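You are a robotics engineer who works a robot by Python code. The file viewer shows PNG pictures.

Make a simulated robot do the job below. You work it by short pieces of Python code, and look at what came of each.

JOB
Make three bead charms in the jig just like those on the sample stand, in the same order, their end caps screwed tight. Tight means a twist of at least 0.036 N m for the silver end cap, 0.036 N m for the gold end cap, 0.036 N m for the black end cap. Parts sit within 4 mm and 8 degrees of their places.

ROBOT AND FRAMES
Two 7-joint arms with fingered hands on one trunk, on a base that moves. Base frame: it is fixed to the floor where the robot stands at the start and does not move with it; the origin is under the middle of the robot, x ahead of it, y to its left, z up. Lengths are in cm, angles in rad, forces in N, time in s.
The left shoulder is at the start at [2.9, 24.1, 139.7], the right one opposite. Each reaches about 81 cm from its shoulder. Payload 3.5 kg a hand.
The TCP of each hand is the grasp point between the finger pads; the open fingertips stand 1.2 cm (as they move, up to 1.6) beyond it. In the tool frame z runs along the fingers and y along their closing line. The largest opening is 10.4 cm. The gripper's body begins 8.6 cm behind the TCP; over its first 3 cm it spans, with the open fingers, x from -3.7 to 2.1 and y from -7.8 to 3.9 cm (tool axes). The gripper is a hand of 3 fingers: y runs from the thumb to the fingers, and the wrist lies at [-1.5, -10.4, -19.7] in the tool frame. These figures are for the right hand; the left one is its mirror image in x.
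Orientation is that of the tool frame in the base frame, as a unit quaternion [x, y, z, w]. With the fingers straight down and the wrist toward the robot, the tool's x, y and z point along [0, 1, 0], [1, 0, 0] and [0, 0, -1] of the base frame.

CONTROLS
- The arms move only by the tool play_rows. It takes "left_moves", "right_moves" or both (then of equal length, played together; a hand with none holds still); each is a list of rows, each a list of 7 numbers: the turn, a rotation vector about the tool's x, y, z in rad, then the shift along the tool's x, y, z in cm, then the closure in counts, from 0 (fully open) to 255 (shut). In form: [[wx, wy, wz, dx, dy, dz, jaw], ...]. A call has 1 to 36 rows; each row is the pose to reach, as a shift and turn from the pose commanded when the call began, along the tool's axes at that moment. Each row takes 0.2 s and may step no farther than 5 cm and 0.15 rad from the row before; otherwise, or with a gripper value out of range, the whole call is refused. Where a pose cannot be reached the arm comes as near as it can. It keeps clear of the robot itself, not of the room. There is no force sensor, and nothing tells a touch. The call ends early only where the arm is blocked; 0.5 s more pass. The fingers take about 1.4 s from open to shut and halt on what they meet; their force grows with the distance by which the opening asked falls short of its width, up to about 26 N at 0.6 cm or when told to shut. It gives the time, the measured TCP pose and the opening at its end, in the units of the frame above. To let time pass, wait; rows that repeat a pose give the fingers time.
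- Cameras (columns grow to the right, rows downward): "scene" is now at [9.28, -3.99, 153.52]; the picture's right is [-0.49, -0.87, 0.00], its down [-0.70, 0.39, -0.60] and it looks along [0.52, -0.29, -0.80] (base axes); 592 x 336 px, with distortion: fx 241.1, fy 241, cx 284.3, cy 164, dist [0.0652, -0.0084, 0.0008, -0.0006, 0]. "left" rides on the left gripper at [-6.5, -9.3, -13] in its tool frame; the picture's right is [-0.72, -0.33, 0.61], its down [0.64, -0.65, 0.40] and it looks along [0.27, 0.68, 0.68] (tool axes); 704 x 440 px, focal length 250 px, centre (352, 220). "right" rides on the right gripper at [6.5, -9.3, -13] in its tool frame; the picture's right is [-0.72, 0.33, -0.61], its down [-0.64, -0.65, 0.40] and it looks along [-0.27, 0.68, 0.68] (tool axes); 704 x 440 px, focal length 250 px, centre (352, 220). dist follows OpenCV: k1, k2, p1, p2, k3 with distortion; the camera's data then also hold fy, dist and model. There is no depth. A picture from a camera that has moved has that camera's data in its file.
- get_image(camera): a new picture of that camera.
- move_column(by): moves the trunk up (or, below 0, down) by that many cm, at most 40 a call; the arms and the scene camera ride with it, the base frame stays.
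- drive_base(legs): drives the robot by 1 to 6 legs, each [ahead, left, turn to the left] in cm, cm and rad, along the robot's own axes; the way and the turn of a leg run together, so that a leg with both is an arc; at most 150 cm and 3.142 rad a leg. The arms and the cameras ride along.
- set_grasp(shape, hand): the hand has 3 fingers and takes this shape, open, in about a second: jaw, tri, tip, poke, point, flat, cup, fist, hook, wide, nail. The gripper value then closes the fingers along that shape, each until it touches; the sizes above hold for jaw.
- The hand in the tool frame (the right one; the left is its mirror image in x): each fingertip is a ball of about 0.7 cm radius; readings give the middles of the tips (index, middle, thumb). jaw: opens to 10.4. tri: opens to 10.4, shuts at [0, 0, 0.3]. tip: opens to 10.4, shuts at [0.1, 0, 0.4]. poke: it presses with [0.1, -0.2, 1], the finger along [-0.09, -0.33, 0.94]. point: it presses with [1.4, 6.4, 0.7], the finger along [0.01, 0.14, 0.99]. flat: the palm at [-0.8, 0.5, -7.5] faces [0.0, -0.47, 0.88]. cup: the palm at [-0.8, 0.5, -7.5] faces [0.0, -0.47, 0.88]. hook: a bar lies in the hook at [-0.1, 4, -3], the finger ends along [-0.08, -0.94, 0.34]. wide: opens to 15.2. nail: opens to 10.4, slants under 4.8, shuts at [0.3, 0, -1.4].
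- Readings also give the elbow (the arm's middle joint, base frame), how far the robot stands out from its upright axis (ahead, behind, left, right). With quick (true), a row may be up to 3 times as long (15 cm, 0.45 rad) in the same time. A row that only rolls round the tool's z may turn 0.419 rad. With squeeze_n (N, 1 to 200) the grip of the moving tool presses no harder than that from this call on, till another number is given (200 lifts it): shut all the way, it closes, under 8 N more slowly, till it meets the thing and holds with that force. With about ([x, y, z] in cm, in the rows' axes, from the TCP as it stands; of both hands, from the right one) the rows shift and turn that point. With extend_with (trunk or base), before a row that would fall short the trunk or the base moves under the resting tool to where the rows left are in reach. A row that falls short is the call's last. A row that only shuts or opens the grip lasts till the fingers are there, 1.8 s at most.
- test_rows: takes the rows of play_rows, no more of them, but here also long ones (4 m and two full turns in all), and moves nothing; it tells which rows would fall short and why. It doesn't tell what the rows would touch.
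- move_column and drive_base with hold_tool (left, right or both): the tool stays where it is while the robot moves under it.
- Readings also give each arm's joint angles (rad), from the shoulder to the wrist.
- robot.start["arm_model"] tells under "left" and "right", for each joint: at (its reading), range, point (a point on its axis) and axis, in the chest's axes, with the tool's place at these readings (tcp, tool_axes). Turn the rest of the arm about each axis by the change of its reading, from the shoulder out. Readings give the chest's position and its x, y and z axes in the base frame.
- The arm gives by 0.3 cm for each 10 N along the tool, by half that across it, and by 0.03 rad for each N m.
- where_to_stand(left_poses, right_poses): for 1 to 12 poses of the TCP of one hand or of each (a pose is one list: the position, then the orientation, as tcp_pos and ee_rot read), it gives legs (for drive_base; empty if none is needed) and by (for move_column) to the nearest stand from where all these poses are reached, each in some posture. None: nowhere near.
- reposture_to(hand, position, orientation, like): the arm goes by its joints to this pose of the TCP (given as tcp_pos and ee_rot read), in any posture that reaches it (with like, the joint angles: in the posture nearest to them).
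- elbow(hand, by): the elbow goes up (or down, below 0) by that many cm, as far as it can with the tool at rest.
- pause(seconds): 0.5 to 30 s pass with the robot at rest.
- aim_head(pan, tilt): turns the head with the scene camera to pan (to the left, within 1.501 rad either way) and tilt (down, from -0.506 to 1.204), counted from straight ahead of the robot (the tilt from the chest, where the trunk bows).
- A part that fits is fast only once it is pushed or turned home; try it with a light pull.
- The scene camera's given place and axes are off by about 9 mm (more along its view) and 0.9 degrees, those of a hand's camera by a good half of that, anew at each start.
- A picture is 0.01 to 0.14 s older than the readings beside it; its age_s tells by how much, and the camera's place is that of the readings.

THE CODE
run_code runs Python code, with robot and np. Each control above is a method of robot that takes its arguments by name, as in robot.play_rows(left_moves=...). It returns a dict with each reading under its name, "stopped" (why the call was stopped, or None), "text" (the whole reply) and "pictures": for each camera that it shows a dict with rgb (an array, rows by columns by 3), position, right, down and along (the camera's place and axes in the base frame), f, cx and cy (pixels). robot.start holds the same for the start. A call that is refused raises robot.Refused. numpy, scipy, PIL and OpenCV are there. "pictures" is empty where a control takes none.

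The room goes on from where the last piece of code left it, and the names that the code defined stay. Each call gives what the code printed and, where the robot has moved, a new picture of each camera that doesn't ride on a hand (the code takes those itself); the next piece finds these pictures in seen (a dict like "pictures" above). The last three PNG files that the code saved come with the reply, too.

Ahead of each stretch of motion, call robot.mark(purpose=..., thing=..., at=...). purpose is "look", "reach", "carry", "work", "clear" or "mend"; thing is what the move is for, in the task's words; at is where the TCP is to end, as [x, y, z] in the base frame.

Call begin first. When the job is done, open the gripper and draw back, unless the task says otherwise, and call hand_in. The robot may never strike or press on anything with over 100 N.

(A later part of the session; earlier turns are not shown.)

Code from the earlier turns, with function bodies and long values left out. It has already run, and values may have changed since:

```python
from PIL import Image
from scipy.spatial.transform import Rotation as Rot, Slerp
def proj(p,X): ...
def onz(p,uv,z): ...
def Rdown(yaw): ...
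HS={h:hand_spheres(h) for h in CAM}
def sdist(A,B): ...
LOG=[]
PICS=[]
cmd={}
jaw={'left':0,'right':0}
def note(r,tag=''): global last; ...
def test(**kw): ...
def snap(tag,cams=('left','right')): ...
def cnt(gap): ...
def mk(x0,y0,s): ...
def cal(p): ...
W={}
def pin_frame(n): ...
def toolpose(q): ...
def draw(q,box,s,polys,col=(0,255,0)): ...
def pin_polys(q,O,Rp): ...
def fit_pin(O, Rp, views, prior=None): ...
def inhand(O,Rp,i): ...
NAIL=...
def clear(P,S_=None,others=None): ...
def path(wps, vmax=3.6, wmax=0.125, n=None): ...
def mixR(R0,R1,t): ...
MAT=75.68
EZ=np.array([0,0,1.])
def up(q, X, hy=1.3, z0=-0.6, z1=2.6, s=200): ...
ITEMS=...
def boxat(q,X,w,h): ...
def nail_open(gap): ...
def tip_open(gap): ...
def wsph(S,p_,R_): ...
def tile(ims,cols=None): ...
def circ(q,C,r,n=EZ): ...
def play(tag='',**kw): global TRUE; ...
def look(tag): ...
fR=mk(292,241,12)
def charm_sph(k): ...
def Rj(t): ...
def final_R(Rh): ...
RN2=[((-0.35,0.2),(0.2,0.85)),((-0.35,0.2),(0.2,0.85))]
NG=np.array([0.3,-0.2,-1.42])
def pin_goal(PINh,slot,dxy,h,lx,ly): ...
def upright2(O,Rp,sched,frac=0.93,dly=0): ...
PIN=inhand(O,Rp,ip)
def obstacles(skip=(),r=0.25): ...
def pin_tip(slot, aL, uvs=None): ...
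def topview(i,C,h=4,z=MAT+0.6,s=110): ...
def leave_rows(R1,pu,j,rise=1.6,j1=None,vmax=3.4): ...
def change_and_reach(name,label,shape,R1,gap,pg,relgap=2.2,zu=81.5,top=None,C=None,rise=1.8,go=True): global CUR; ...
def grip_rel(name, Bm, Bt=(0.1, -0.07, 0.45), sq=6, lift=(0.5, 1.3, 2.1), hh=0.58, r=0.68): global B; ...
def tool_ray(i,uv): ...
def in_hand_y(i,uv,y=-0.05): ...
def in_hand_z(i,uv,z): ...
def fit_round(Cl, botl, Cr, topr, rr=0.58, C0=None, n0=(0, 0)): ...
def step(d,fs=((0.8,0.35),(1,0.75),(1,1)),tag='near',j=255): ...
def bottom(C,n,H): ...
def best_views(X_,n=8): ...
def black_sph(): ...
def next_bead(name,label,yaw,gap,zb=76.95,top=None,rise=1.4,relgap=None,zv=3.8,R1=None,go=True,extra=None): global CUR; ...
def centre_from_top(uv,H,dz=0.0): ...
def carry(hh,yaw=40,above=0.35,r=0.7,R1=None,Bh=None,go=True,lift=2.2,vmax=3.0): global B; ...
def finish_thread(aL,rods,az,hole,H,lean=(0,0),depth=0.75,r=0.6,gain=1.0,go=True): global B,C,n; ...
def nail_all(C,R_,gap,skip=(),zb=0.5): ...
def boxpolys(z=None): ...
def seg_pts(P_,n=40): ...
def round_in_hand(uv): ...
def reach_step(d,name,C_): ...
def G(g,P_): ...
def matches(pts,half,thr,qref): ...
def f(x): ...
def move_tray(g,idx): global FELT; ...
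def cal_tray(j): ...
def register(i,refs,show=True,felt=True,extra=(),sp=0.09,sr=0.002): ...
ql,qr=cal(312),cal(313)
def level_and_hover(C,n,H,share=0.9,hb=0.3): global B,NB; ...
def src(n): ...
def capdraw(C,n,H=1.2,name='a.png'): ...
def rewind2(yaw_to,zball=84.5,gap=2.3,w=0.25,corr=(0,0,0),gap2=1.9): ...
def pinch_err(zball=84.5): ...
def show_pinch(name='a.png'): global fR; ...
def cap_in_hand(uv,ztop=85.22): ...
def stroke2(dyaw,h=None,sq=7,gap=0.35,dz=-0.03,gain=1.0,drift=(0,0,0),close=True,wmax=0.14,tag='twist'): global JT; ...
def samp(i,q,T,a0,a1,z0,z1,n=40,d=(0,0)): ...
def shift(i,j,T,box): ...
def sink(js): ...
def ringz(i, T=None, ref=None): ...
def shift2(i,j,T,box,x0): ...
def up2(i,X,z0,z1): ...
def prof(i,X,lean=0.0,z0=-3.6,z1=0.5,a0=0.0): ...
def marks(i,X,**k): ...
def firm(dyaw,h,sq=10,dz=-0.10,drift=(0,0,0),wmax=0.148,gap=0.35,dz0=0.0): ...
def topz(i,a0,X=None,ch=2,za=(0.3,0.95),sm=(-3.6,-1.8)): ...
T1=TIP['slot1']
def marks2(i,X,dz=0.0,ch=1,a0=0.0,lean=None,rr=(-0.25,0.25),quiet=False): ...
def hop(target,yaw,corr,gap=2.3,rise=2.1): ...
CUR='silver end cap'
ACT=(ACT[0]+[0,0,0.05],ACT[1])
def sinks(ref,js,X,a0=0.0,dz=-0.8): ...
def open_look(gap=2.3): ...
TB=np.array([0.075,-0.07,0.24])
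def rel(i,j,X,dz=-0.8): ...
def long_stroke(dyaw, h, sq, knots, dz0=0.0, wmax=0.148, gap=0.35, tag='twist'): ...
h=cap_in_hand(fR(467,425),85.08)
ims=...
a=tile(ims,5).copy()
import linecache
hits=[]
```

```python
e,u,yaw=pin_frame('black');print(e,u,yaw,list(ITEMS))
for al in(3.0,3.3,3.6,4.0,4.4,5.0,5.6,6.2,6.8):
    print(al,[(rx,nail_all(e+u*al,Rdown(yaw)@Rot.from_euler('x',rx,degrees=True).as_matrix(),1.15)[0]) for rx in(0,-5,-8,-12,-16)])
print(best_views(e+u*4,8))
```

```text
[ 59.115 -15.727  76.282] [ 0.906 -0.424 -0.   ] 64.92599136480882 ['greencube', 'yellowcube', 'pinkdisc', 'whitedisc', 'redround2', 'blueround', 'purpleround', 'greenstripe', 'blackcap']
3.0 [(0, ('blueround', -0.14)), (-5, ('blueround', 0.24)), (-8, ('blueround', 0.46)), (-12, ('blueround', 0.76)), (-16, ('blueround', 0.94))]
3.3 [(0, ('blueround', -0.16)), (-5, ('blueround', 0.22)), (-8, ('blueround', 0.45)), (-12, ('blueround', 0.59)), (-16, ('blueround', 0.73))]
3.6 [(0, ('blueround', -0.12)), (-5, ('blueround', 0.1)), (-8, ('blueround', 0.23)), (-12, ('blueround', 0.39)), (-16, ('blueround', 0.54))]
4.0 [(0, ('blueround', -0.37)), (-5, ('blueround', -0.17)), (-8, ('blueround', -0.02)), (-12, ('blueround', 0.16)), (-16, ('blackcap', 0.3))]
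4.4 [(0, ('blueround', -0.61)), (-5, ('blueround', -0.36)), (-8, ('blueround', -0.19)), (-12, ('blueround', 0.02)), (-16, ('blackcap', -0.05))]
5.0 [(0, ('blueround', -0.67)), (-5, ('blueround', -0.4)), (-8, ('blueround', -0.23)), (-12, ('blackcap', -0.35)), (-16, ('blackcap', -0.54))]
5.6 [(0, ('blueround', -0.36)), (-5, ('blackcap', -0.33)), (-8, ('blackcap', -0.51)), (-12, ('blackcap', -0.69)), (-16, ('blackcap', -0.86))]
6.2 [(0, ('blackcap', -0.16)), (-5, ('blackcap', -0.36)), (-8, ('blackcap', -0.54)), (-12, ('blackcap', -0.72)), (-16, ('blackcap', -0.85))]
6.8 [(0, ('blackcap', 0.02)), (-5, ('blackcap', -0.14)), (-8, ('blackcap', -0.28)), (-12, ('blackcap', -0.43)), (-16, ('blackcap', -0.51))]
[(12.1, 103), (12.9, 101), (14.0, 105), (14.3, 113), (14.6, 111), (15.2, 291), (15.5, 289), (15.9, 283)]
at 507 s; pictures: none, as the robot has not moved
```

```python
def pin_inhand_pred(al,rx):
    Rg=Rdown(yaw)@Rot.from_euler('x',rx,degrees=True).as_matrix();t=u+[0,0,-0.25/6.5];t/=np.linalg.norm(t);w=np.cross(EZ,u);Rw=np.array([t,w,np.cross(t,w)]).T
    Rh=Rg.T@Rw;return np.array([0.35,-0.2,-1.25])-Rh[:,0]*al,Rh
for al,rx in((3.2,-7),(3.6,-12)):
    PINp=pin_inhand_pred(al,rx);print(al,rx)
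    for lx,ly,h,dx in((19,-10,0.62,-0.62),(19,-10,-0.3,0.26),(19,-13,-0.3,0.26),(19,-16,-0.3,0.26),(10,-11,-0.35,0.2),(10,-14,-0.35,0.2),(4,-11,-0.58,0),(4,-14,-0.58,0),(0,-9,-1.0,0),(0,-12,-1.0,0)):
        p_,R_=pin_goal(PINp,'slot3',(dx,0),h,lx,ly);A=wsph(nail_open(0 if lx else 1.0),p_,R_);k=np.argmin([sdist(A[i:i+1],charm_sph('slot2')) for i in range(len(A))])
        print(' ',lx,ly,h,'gold',round(float(sdist(A,charm_sph('slot2'))),2),k,'desk',clear([(p_,R_,0)],S_=nail_open(0))[0],p_.round(1),'cam',(p_+R_@[6.5,-9.3,-13]).round(1))
print(PIN)
```

```text
3.2 -7
  19 -10 0.62 gold 0.96 10 desk [2.9] [ 50.  -32.9  81.6] cam [ 35.9 -41.7  77. ]
  19 -10 -0.3 gold 0.56 10 desk [2.] [ 50.9 -33.   80.7] cam [ 36.8 -41.8  76.1]
  19 -13 -0.3 gold 0.82 10 desk [1.8] [ 50.8 -33.2  80.7] cam [ 36.8 -41.7  75.5]
  19 -16 -0.3 gold 1.07 10 desk [1.8] [ 50.8 -33.4  80.7] cam [ 36.8 -41.7  75. ]
  10 -11 -0.35 gold 0.91 10 desk [1.9] [ 50.2 -33.1  81. ] cam [ 36.7 -41.5  74.2]
  10 -14 -0.35 gold 1.13 10 desk [1.9] [ 50.2 -33.3  81. ] cam [ 36.8 -41.3  73.7]
  4 -11 -0.58 gold 1.26 10 desk [1.7] [ 49.6 -33.   81. ] cam [ 36.7 -41.3  72.9]
  4 -14 -0.58 gold 1.44 10 desk [1.7] [ 49.5 -33.3  80.9] cam [ 36.7 -41.   72.4]
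  0 -9 -1.0 gold 1.08 10 desk [1.4] [ 49.3 -32.9  80.7] cam [ 36.9 -41.3  72.1]
  0 -12 -1.0 gold 1.22 10 desk [1.2] [ 49.3 -33.1  80.6] cam [ 36.9 -41.   71.6]
3.6 -12
  19 -10 0.62 gold 1.32 10 desk [3.2] [ 50.1 -32.9  82. ] cam [ 36.8 -42.7  76.9]
  19 -10 -0.3 gold 0.9 10 desk [2.2] [ 51.  -33.   81.1] cam [ 37.7 -42.8  76. ]
  19 -13 -0.3 gold 1.18 10 desk [2.2] [ 50.9 -33.2  81.1] cam [ 37.7 -42.7  75.4]
  19 -16 -0.3 gold 1.45 10 desk [2.1] [ 50.9 -33.4  81.1] cam [ 37.7 -42.6  74.8]
  10 -11 -0.35 gold 1.31 10 desk [2.3] [ 50.2 -33.   81.4] cam [ 37.7 -42.5  74.3]
  10 -14 -0.35 gold 1.54 10 desk [2.3] [ 50.2 -33.3  81.4] cam [ 37.7 -42.3  73.7]
  4 -11 -0.58 gold 1.69 10 desk [2.1] [ 49.6 -33.   81.4] cam [ 37.6 -42.3  73.1]
  4 -14 -0.58 gold 1.89 10 desk [2.1] [ 49.5 -33.2  81.3] cam [ 37.6 -42.1  72.5]
  0 -9 -1.0 gold 1.5 7 desk [1.8] [ 49.2 -32.8  81.1] cam [ 37.7 -42.3  72.4]
  0 -12 -1.0 gold 1.69 8 desk [1.8] [ 49.2 -33.1  81. ] cam [ 37.7 -42.1  71.8]
(array([ 5.342, -0.18 , -0.438]), array([[-0.99 , -0.   ,  0.139],
       [-0.005,  0.999, -0.037],
       [-0.139, -0.037, -0.99 ]]))
at 507 s; pictures: none, as the robot has not moved
```

```python
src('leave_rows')
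g=e+u*3.2;Rg=Rdown(yaw)@Rot.from_euler('x',-7,degrees=True).as_matrix();off_=np.array([-0.1,-0.08,0.45])
pg=np.r_[g[:2],77.1]-Rg@NG-off_;pu=np.r_[pg[:2],82.3];j=jaw['right']
P=leave_rows(Rg,pu,j,2.0);oth=obstacles();cl=clear([(p+off_,R_,j_) for p,R_,j_ in P],S_=tip_open(2.3),others=oth);print(len(P),cl)
c2=clear([(pu,Rg,0)],S_=tip_open(10.6),others=oth);print('open',c2.ravel());jo=cnt(1.15)
Q=[(pu+(pg-pu)*t,Rg,jo) for t in(0.02,0.08,0.18,0.33,0.52,0.73,0.9,1)];r=test(right=P+Q);print(np.array([a[0] for a in P]).round(1).T,pg)
print(clear(Q,S_=nail_open(1.2),others=oth))
```

```text
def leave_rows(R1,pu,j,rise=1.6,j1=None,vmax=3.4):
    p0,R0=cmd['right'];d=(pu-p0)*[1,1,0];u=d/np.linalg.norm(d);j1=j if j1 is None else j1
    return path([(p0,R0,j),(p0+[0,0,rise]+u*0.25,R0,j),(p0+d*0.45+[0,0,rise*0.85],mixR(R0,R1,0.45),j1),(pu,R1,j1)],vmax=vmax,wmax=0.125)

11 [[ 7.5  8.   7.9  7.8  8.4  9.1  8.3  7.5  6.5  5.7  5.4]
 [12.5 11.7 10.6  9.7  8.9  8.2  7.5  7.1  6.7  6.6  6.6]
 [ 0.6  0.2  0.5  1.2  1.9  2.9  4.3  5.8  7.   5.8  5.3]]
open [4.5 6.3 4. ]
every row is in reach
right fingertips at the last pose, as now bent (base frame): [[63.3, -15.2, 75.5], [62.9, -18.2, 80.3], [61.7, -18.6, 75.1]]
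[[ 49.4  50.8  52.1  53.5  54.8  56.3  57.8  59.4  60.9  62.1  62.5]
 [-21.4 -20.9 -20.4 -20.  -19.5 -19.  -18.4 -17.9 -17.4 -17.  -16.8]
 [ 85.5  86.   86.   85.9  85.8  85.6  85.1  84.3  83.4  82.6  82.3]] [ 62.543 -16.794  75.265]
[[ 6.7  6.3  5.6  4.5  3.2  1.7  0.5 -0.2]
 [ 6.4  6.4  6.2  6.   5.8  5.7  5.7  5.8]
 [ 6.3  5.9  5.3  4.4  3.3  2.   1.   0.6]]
at 507 s; pictures: scene
```

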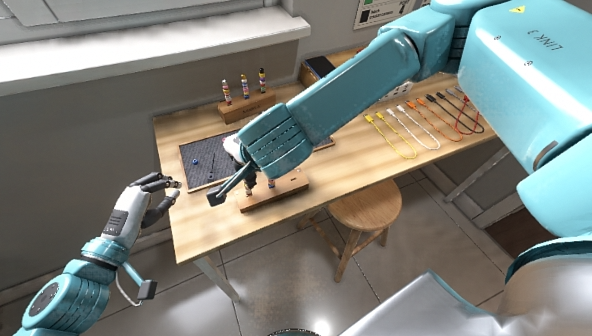

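```python
p0,R0=cmd['right'];d=(pu-p0)*[1,1,0]
P=path([(p0,R0,j),(p0+[0.05,0,1.9],R0,j),(p0+d*0.12+[0,0,2.5],mixR(R0,Rg,0.12),j),(p0+d*0.5+[0,0,1.9],mixR(R0,Rg,0.55),j),(pu,Rg,j)],vmax=3.0,wmax=0.125)
cl=clear([(p+off_,R_,j_) for p,R_,j_ in P],S_=tip_open(2.3),others=oth);print(len(P),cl);r=test(right=P+Q);assert r['text'].startswith('every') and cl[2].min()>0.4
robot.mark(purpose='clear',thing=CUR,at=[float(v) for v in P[2][0]]);CUR='black pin';SLOT='slot3'
robot.mark(purpose='reach',thing=CUR,at=[float(v) for v in pg]);play('over',right=P)
note(robot.set_grasp(shape='nail',hand='right'),'nail');jaw['right']=0;HS['right']=NAIL
play('reach',right=Q);look('atpin')
rodl=np.array([np.r_[(e+u*t)[:2],z] for t,z in((1.3,MAT+0.4),(7.8,MAT+0.15))])
print('rod in hand',ACT[1].T@(np.r_[g[:2],76.0]-ACT[0]))
bx=boxat(qr,e+u*3.0,130,110);Image.fromarray(draw(qr,bx,9,[proj(qr,rodl),circ(qr,e,0.25)])).save('a.png');bx=boxat(ql,e+u*3.5,110,80);Image.fromarray(draw(ql,bx,12,[proj(ql,rodl),circ(ql,e,0.25)])).save('b.png')
```

```text
11 [[ 7.3  8.5  8.5  8.4  8.2  9.3  8.8  7.9  6.8  5.8  5.4]
 [12.5 12.1 11.1 10.1  9.2  8.4  7.7  7.1  6.7  6.6  6.6]
 [ 0.6  0.8  0.8  1.4  1.9  2.7  3.9  5.5  7.2  5.9  5.3]]
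every row is in reach
right fingertips at the last pose, as now bent (base frame): [[63.3, -15.2, 75.5], [62.9, -18.2, 80.3], [61.7, -18.6, 75.1]]
over right t 510.1 pos [ 62.56 -16.88  82.69] err [ 0.017 -0.086  0.39 ] roterr [-0.002  0.005 -0.001] gap 2.25 q [1.709, 0.569, -1.874, 1.466, 1.888, -0.504, -0.457]
reach right t 513.3 pos [ 62.56 -16.9   75.7 ] err [ 0.017 -0.106  0.435] roterr [-0.     0.005 -0.001] gap 1.32 q [1.552, 0.518, -1.857, 1.344, 1.899, -0.435, -0.585]
reg 422 left 9 med 0.09 max 3.89 [-0.018 -0.015 -0.028] [-0.685 -0.045  0.476]
reg 423 right 64 med err 0.45 max 2.92 [-0.048 -0.101 -0.103] [ 0.417 -0.541 -1.593]
pics 422 423 cam-based err [-0.064  0.034  0.393] rot [-0.108  0.22   0.011] tips [[0.25, 1.34, -1.43], [-0.91, -0.47, -4.7], [0.2, -1.55, -1.45]]
actual - nominal [-0.072  0.     0.494]
rod in hand [ 0.285 -0.446 -0.397]
at 513 s; pictures: scene, a.png, b.png
```

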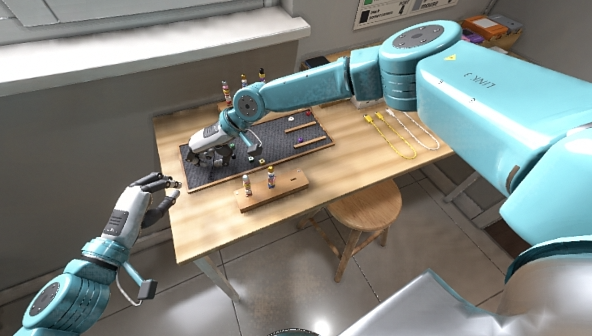

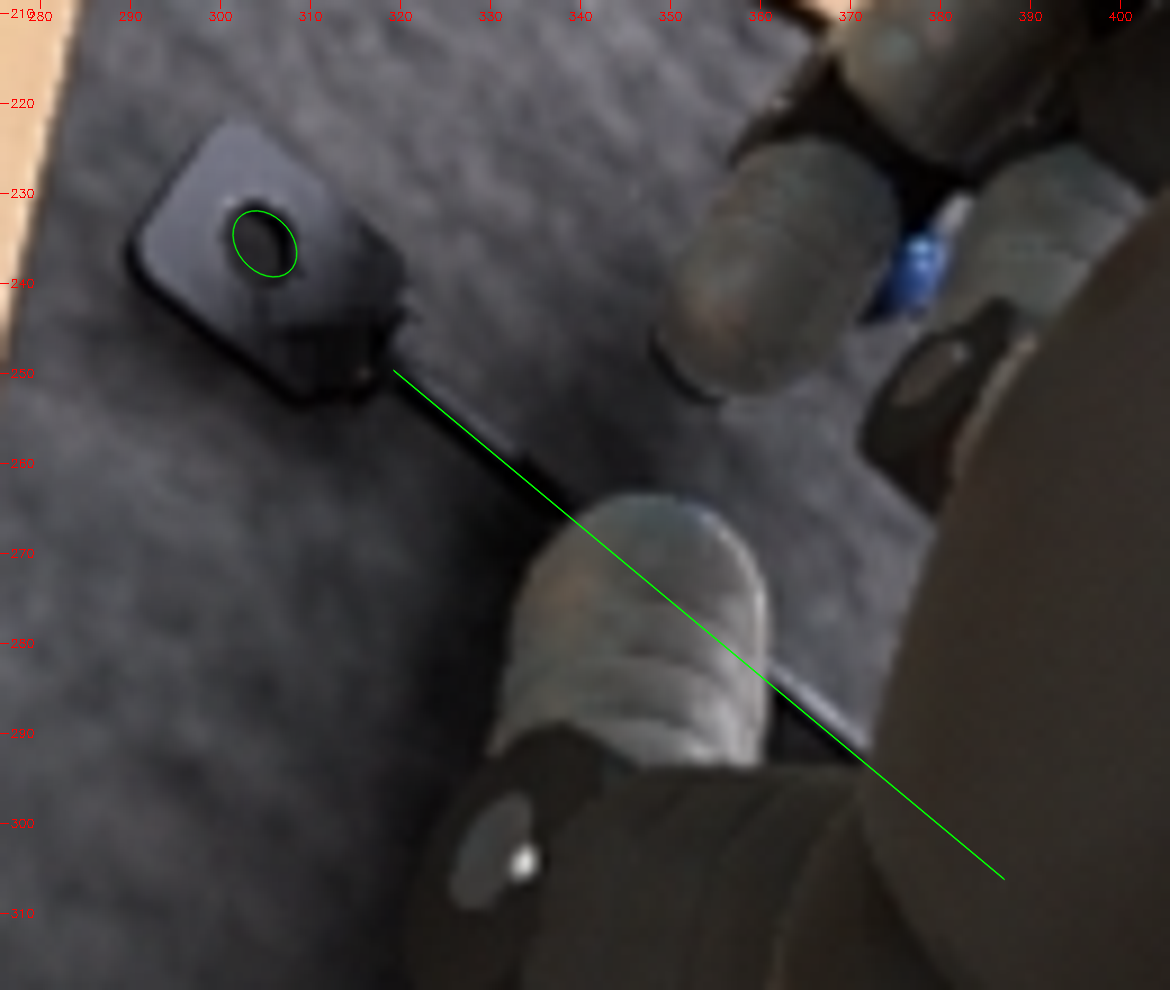

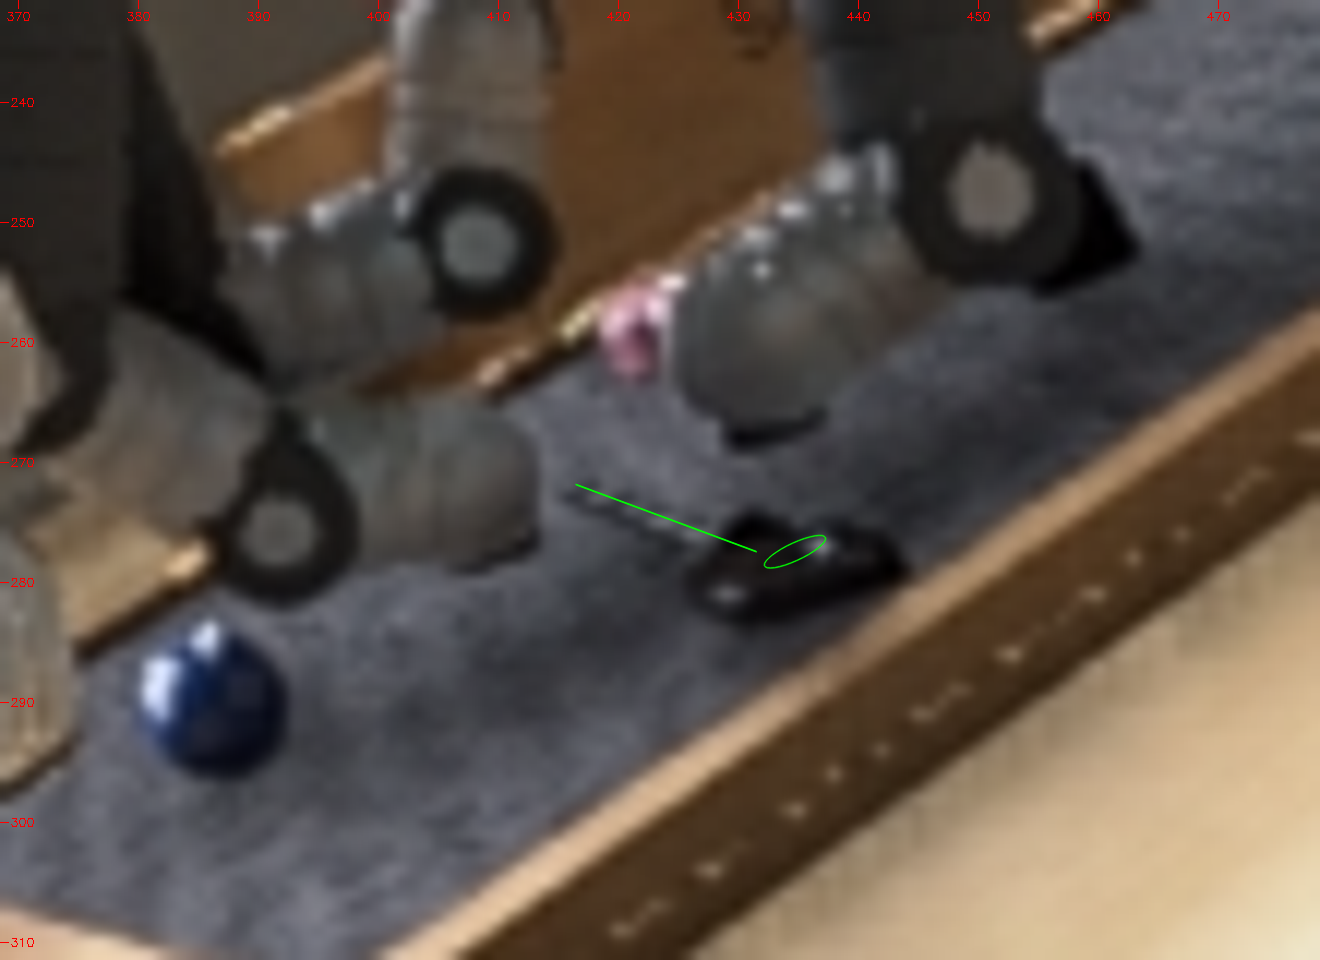

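```python
for i,(tag,r,c) in enumerate(LOG):
    if tag in('down','press','lift') and 125<i<135: print(i,tag,r['right_tcp_pos'],c['right'][0],r['right_fingertips'])
ga=np.r_[(e+u*5.0)[:2],75.97]
print([ (q['idx'],q['tag']) for q in PICS if 228<q['idx']<240])
print(toolpose(233)[0],toolpose(233)[1].T@(np.r_[(W['goldeye']+pin_frame('gold')[1]*5)[:2],75.97]-toolpose(233)[0]))
rp=onz(qr,mk(*boxat(qr,e+u*3.0,130,110)[:2],9)(530,478),76.0);print(rp,ACT[1].T@(rp-ACT[0]))
```

```text
131 down [66.27, -36.61, 75.48] [ 66.294 -36.482  75.353] [[0.25, 1.47, -1.41], [-0.86, -0.44, -4.81], [0.27, -1.33, -1.48]]
132 press [66.44, -36.6, 74.74] [ 66.372 -36.52   74.587] [[0.41, 0.35, -1.37], [-0.9, -0.4, -5.0], [0.31, -0.87, -1.61]]
133 lift [66.46, -36.69, 77.9] [ 66.372 -36.52   77.787] [[0.41, 0.35, -1.37], [-0.86, -0.34, -5.74], [0.31, -0.87, -1.61]]
[(229, 'released'), (230, 'overpin'), (231, 'overpin'), (232, 'atpin'), (233, 'atpin'), (234, 'pinshut'), (235, 'pinshut'), (236, 'pinlift'), (237, 'pinlift'), (238, 'hover'), (239, 'hover')]
[ 66.176 -36.572  75.475] [ 0.674 -0.26  -0.518]
[ 61.518 -16.773  76.   ] [ 0.866 -0.376 -0.387]
at 513 s; pictures: none, as the robot has not moved
```

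```python
p0,R0=cmd['right'];j=jaw['right'];p2=p0+R0@np.array([0,-0.13,0.95])
robot.mark(purpose='reach',thing=CUR,at=[float(v) for v in p2]);r=play('press',right=[(p0+(p2-p0)*[.9,.9,0.55],R0,j),(p2,R0,j),(p2,R0,j),(p2,R0,255)],squeeze_n=5);print(r['right_fingertips'])
s=snap('pinshut');il,ir=s['left']['idx'],s['right']['idx']
Image.fromarray(draw(PICS[ir],(280,200,410,310),9,[])).save('a.png');Image.fromarray(draw(PICS[il],(368,232,478,312),12,[])).save('b.png')
```

```text
press right t 515.3 pos [ 62.49 -17.06  74.84] err [-0.037 -0.286  0.536] roterr [-0.001 -0.001 -0.001] gap 0.0 q [1.525, 0.511, -1.845, 1.321, 1.902, -0.433, -0.611]
[[0.41, 0.42, -1.41], [-0.94, -0.27, -4.93], [0.15, -0.89, -1.53]]
at 515 s; pictures: scene, a.png, b.png
```

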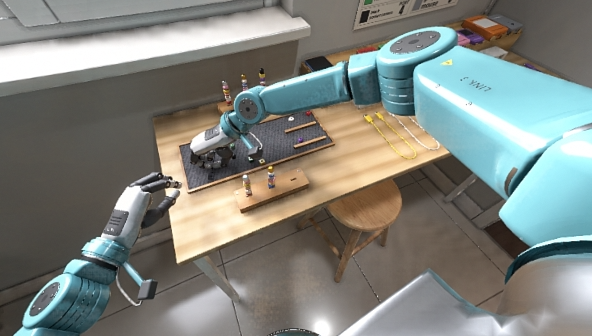

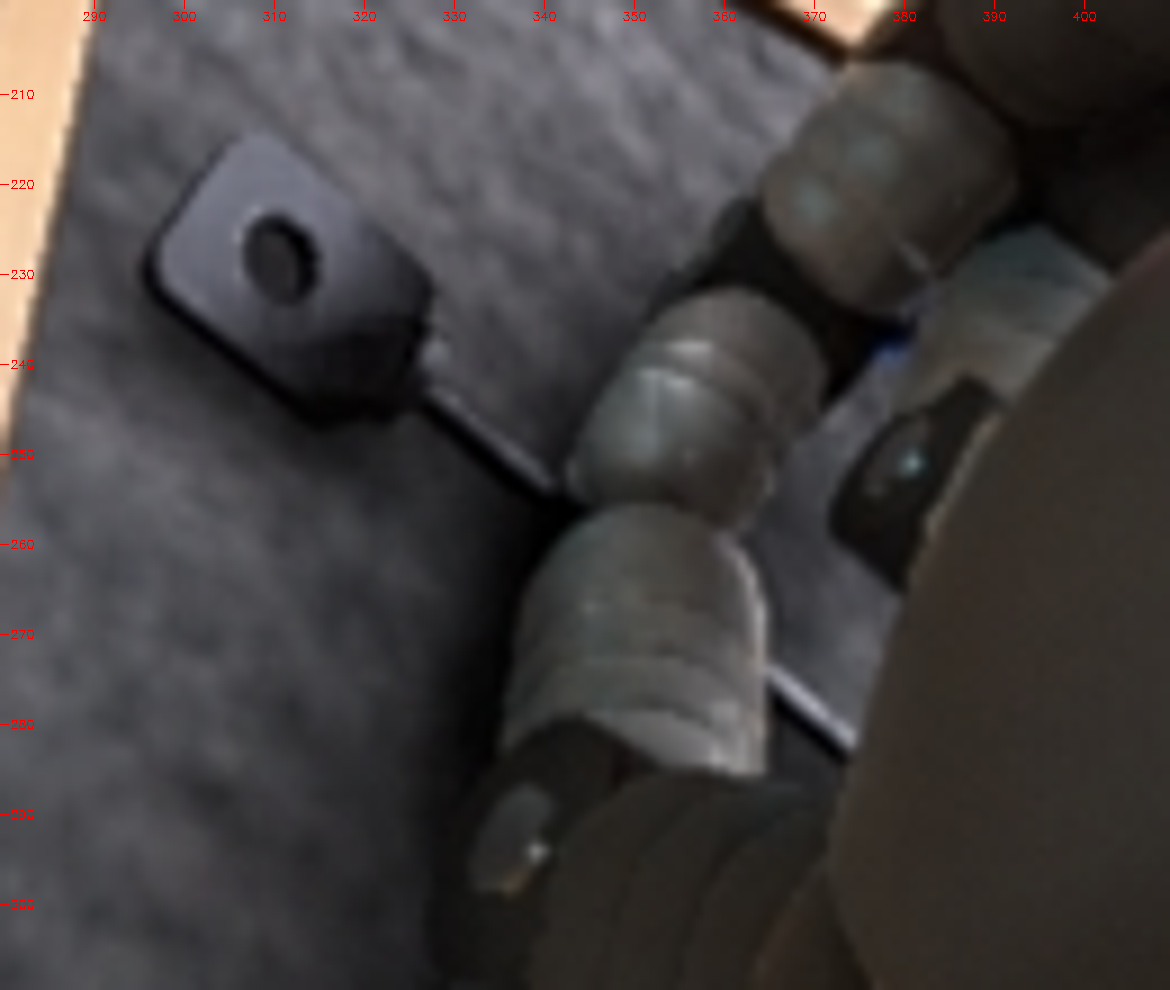

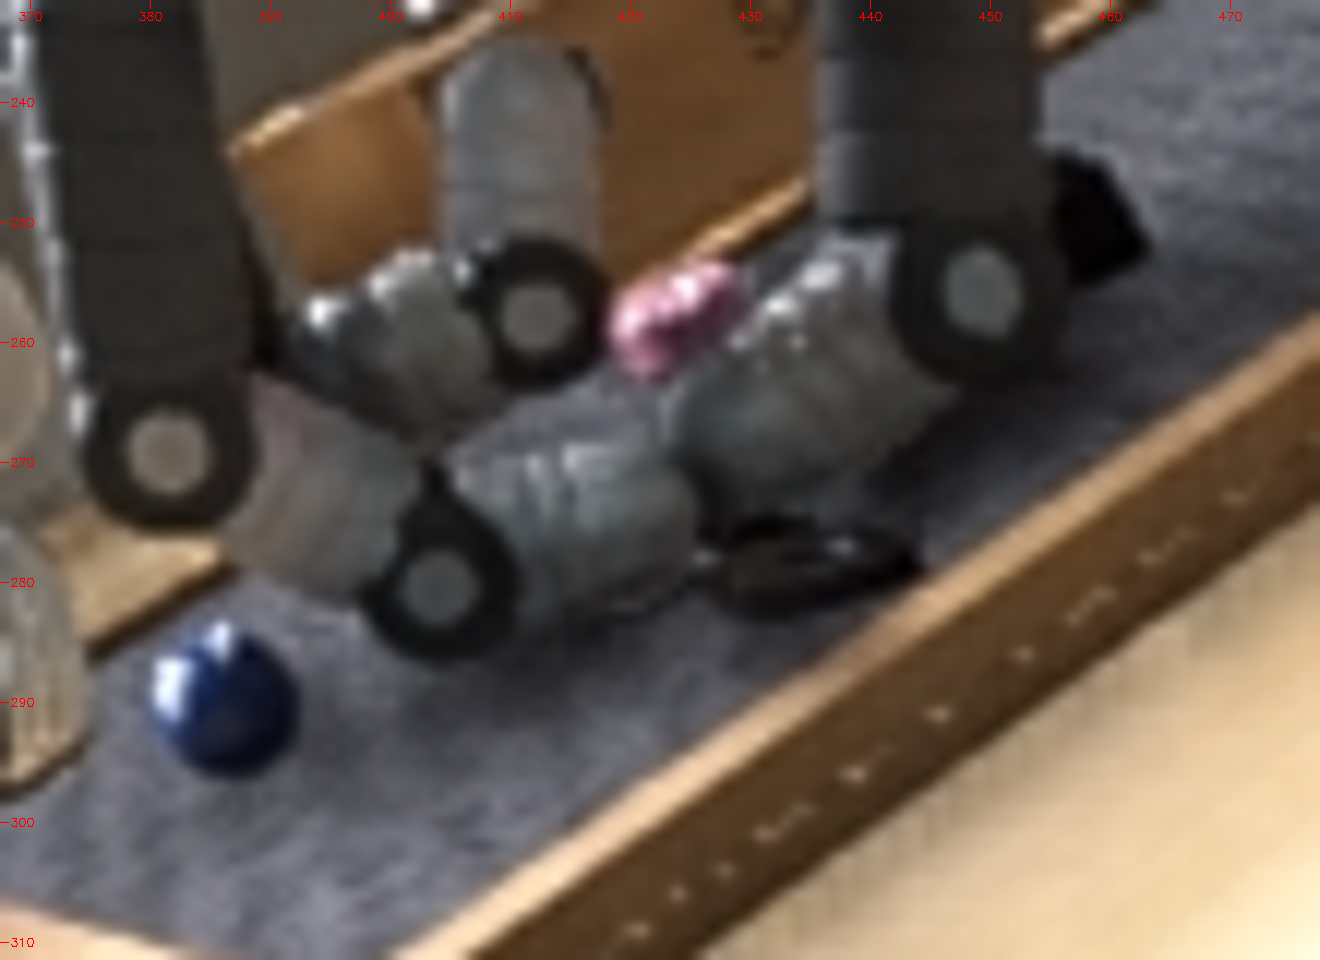

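```python
import linecache
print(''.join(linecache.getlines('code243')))
p0,R0=cmd['right']
P=[(p0+[0,0,z],R0,255) for z in (0.4,1.1,1.9,2.7,3.2)]
robot.mark(purpose='carry',thing=CUR,at=[float(v) for v in P[-1][0]]);r=play('lift',right=P);look('pinlift')
Image.fromarray(draw(PICS[ir],(250,170,410,310),8,[])).save('a.png');Image.fromarray(PICS[il]['rgb']).save('b.png');print(ir,il)
print(proj(ql,np.r_[e[:2],79]))
```

```text
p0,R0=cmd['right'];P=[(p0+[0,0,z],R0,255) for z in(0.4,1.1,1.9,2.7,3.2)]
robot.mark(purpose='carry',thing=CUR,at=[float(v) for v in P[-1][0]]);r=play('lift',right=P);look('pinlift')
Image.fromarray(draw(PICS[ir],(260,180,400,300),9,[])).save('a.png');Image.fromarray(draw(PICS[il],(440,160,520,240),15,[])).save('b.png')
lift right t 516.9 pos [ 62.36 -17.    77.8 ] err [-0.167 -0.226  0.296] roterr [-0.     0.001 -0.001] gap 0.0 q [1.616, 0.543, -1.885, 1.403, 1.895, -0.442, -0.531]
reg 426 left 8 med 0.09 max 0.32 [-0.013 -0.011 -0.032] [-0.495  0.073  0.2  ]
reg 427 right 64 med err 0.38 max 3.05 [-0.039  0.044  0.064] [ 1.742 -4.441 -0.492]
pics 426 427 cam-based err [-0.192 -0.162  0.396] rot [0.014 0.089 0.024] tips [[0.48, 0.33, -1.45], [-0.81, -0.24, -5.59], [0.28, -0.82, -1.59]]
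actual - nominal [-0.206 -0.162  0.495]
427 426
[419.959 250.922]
at 517 s; pictures: scene, a.png, b.png
```

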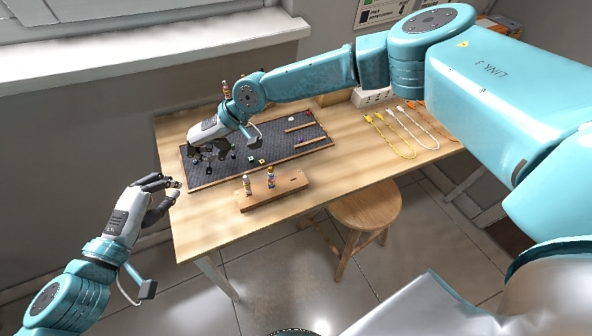

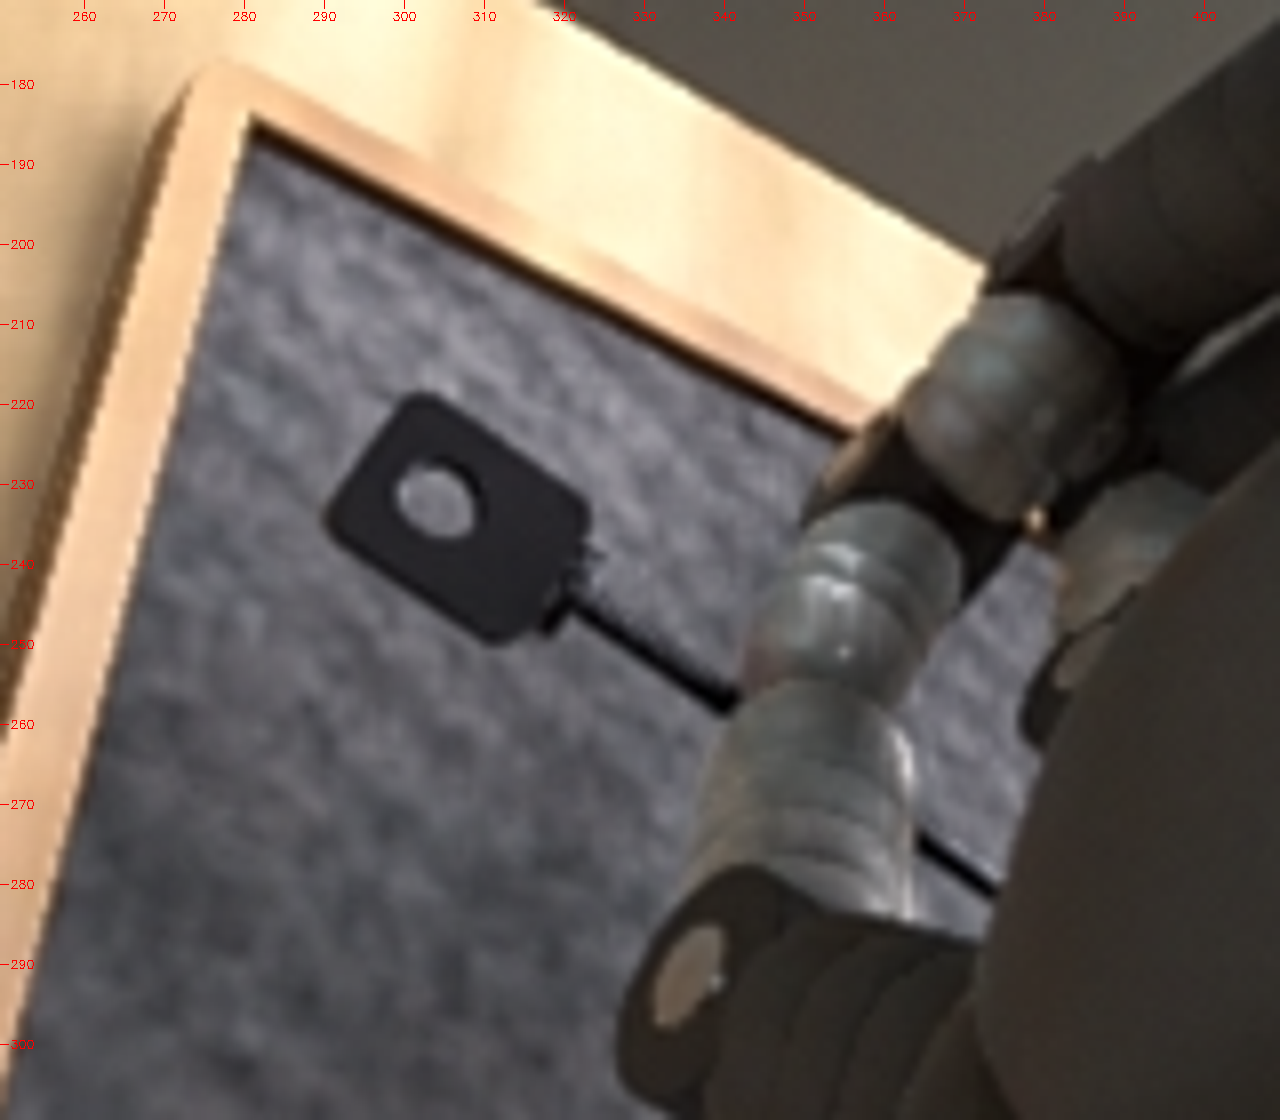

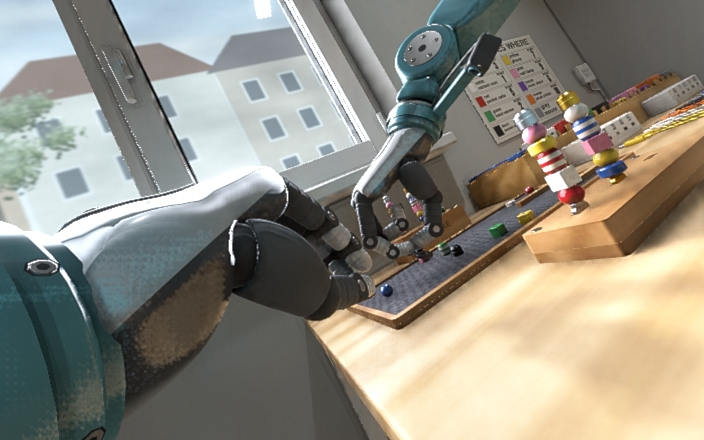

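```python
Image.fromarray(draw(ql,(380,220,460,280),16,[])).save('b.png');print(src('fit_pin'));print(e,u,yaw,g)
```

```text
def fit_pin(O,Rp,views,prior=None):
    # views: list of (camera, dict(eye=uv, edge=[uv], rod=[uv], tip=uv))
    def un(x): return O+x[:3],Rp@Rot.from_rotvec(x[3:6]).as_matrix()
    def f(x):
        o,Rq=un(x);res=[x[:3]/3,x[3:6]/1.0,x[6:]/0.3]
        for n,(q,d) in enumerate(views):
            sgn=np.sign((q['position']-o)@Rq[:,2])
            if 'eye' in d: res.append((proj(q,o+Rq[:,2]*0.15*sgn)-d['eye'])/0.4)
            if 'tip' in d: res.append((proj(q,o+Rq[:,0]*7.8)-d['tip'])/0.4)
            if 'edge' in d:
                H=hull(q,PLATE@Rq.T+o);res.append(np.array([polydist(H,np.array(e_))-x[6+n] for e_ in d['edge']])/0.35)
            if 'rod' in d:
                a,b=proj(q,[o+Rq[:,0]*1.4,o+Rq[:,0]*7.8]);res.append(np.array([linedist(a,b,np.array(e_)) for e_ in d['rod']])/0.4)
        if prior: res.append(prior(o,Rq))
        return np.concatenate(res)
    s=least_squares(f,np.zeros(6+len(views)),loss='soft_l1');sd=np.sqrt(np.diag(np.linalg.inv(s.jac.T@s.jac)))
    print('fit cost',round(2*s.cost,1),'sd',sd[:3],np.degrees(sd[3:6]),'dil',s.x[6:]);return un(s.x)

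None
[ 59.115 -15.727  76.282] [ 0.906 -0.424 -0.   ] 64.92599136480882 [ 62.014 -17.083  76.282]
at 517 s; pictures: b.png
```

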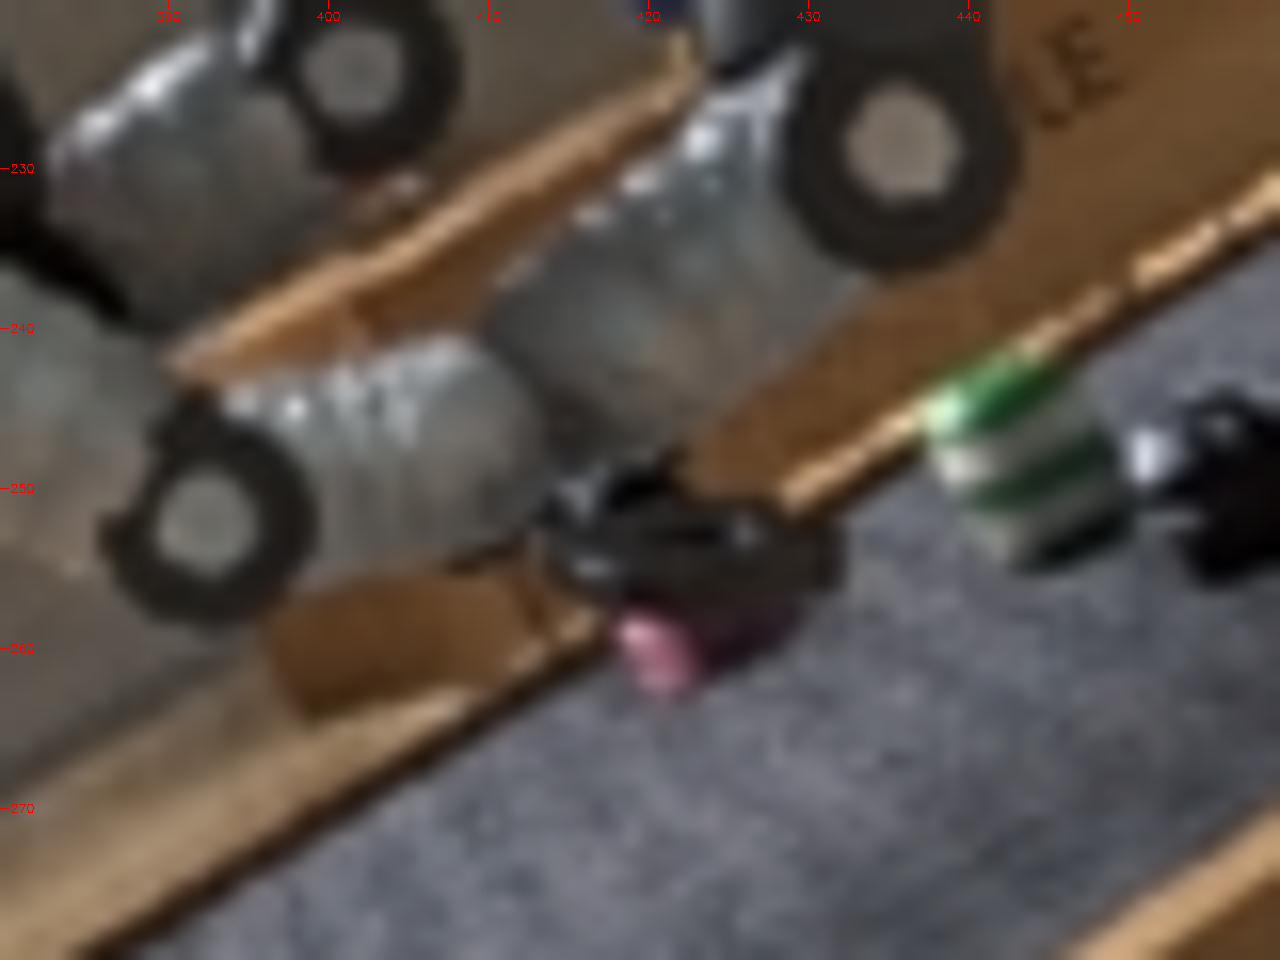

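```python
fr=mk(250,170,8);fl=mk(380,220,16)
O0=np.r_[e[:2],79.0];R0_=np.array([u,np.cross(EZ,u),EZ]).T
O,Rp=fit_pin(O0,R0_,[(qr,dict(eye=fr(442,495),edge=[fr(*a) for a in((326,520),(362,452),(402,399),(440,399),(500,440),(575,497),(345,546),(400,584),(480,641))],rod=[fr(*a) for a in((600,620),(730,703),(920,845),(995,888))])),(ql,dict(eye=fl(675,525),edge=[fl(535,535),fl(843,545),fl(760,500),fl(600,598)]))])
print(O,Rp)
PIN=inhand(O,Rp,ir);print(PIN);Rf=final_R(PIN[1]);print(Rf.round(3),'psi',np.degrees(np.arctan2(Rf[1,2],Rf[0,2]))+5.7,'pitch',-np.degrees(np.arcsin(Rf[2,2])))
Image.fromarray(draw(qr,(250,170,410,310),8,pin_polys(qr,O,Rp))).save('a.png');Image.fromarray(draw(ql,(380,220,460,280),16,pin_polys(ql,O,Rp))).save('b.png')
```

```text
fit cost 23.3 sd [0.019 0.018 0.021] [2.448 2.494 1.737] dil [-0.512 -0.064]
[ 58.838 -15.771  78.652] [[ 0.938  0.334 -0.089]
 [-0.345  0.904 -0.254]
 [-0.004  0.269  0.963]]
in hand eye [ 3.665 -0.335 -0.781] axes [[-0.996, 0.084, 0.01], [0.081, 0.985, -0.153], [-0.023, -0.152, -0.988]] rod at fingers [ 0.35  -0.056 -0.747] along 3.33
(array([ 3.665, -0.335, -0.781]), array([[-0.996,  0.081, -0.023],
       [ 0.084,  0.985, -0.152],
       [ 0.01 , -0.153, -0.988]]))
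[[ 0.031  0.249  0.968]
 [ 0.079  0.965 -0.25 ]
 [-0.996  0.084  0.01 ]] psi -8.799671342415895 pitch -0.5828840245240006
at 517 s; pictures: a.png, b.png
```

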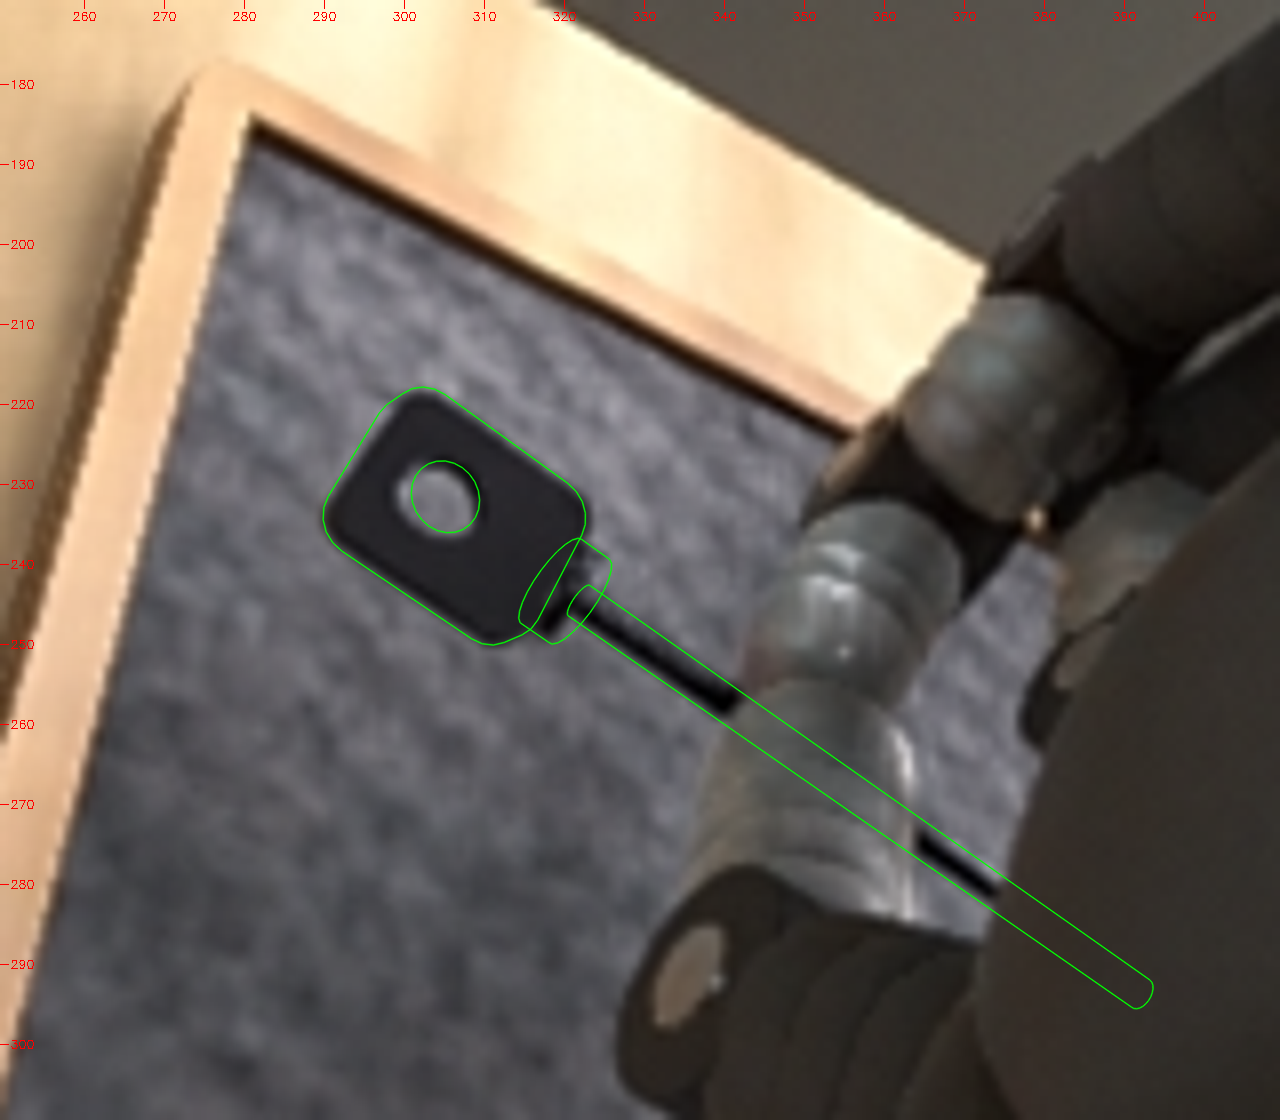

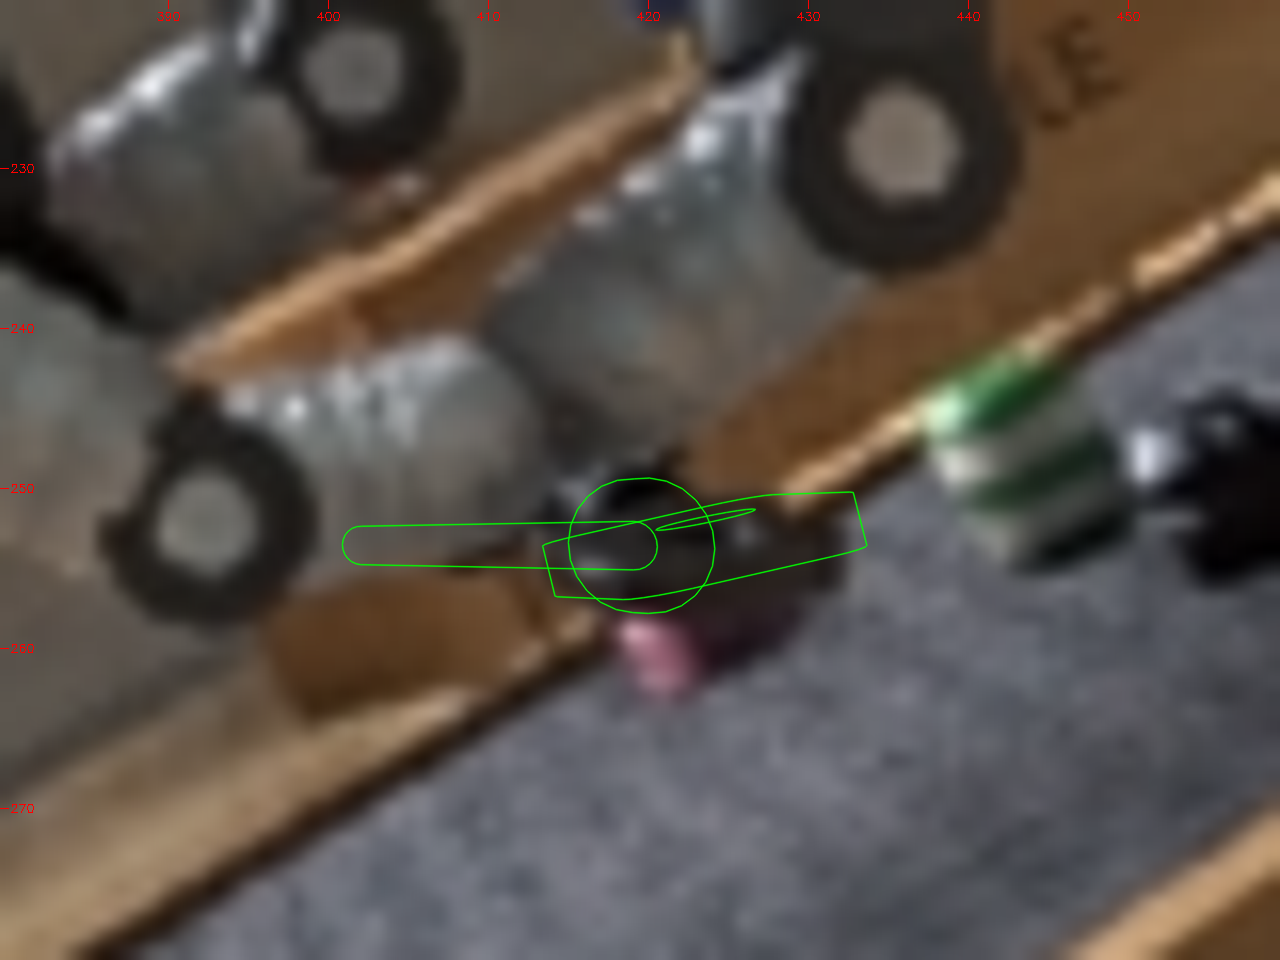

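```python
def gam(q,g=0.5):
    q2=dict(q);q2['rgb']=(255*(q['rgb']/255.)**g).astype(np.uint8);return q2
Image.fromarray(draw(gam(ql,0.55),(400,236,445,270),28,[])).save('b.png');Image.fromarray(draw(gam(qr,0.55),(284,210,350,266),19,[])).save('a.png')
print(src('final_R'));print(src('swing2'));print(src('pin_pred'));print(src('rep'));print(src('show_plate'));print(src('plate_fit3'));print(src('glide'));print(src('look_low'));print(RN2)
```

```text
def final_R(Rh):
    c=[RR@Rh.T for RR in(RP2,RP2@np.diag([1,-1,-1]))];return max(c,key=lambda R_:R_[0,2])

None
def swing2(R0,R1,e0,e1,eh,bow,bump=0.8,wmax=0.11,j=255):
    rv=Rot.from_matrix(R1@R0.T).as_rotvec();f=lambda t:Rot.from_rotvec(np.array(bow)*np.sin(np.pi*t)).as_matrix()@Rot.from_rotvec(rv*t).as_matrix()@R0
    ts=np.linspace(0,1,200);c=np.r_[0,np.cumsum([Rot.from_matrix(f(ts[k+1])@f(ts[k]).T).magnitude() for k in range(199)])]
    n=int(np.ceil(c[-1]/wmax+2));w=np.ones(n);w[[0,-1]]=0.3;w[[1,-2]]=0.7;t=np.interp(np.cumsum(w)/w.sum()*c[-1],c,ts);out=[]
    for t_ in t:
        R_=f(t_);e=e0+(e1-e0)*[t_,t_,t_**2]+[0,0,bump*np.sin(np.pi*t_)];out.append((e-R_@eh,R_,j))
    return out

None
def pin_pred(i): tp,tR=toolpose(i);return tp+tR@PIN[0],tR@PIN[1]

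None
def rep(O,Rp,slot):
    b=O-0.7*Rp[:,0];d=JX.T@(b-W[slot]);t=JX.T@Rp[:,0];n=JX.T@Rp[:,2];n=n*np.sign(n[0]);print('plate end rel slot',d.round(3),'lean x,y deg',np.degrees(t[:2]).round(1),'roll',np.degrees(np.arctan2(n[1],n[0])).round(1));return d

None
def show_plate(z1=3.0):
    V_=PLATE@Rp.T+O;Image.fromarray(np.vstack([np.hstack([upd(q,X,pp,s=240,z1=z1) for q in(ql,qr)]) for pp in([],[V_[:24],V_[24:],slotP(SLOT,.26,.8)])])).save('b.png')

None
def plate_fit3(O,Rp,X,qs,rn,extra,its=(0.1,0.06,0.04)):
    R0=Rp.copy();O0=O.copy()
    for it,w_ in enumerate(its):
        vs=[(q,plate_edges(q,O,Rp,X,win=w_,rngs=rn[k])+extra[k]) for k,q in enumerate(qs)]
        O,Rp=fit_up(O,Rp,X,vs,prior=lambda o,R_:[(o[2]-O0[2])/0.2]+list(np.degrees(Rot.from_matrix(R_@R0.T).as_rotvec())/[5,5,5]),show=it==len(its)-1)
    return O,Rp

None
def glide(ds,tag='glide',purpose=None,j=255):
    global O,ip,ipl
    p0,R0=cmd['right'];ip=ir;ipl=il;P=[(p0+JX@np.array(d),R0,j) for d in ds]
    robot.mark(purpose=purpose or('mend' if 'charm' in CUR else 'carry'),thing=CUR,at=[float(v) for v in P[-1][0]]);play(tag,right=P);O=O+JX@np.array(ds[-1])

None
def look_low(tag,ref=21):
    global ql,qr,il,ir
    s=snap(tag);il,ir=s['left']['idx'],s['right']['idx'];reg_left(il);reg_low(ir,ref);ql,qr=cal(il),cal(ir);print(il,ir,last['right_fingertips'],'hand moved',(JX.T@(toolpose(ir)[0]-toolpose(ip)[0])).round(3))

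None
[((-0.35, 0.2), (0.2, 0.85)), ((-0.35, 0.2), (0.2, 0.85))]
at 517 s; pictures: b.png, a.png
```

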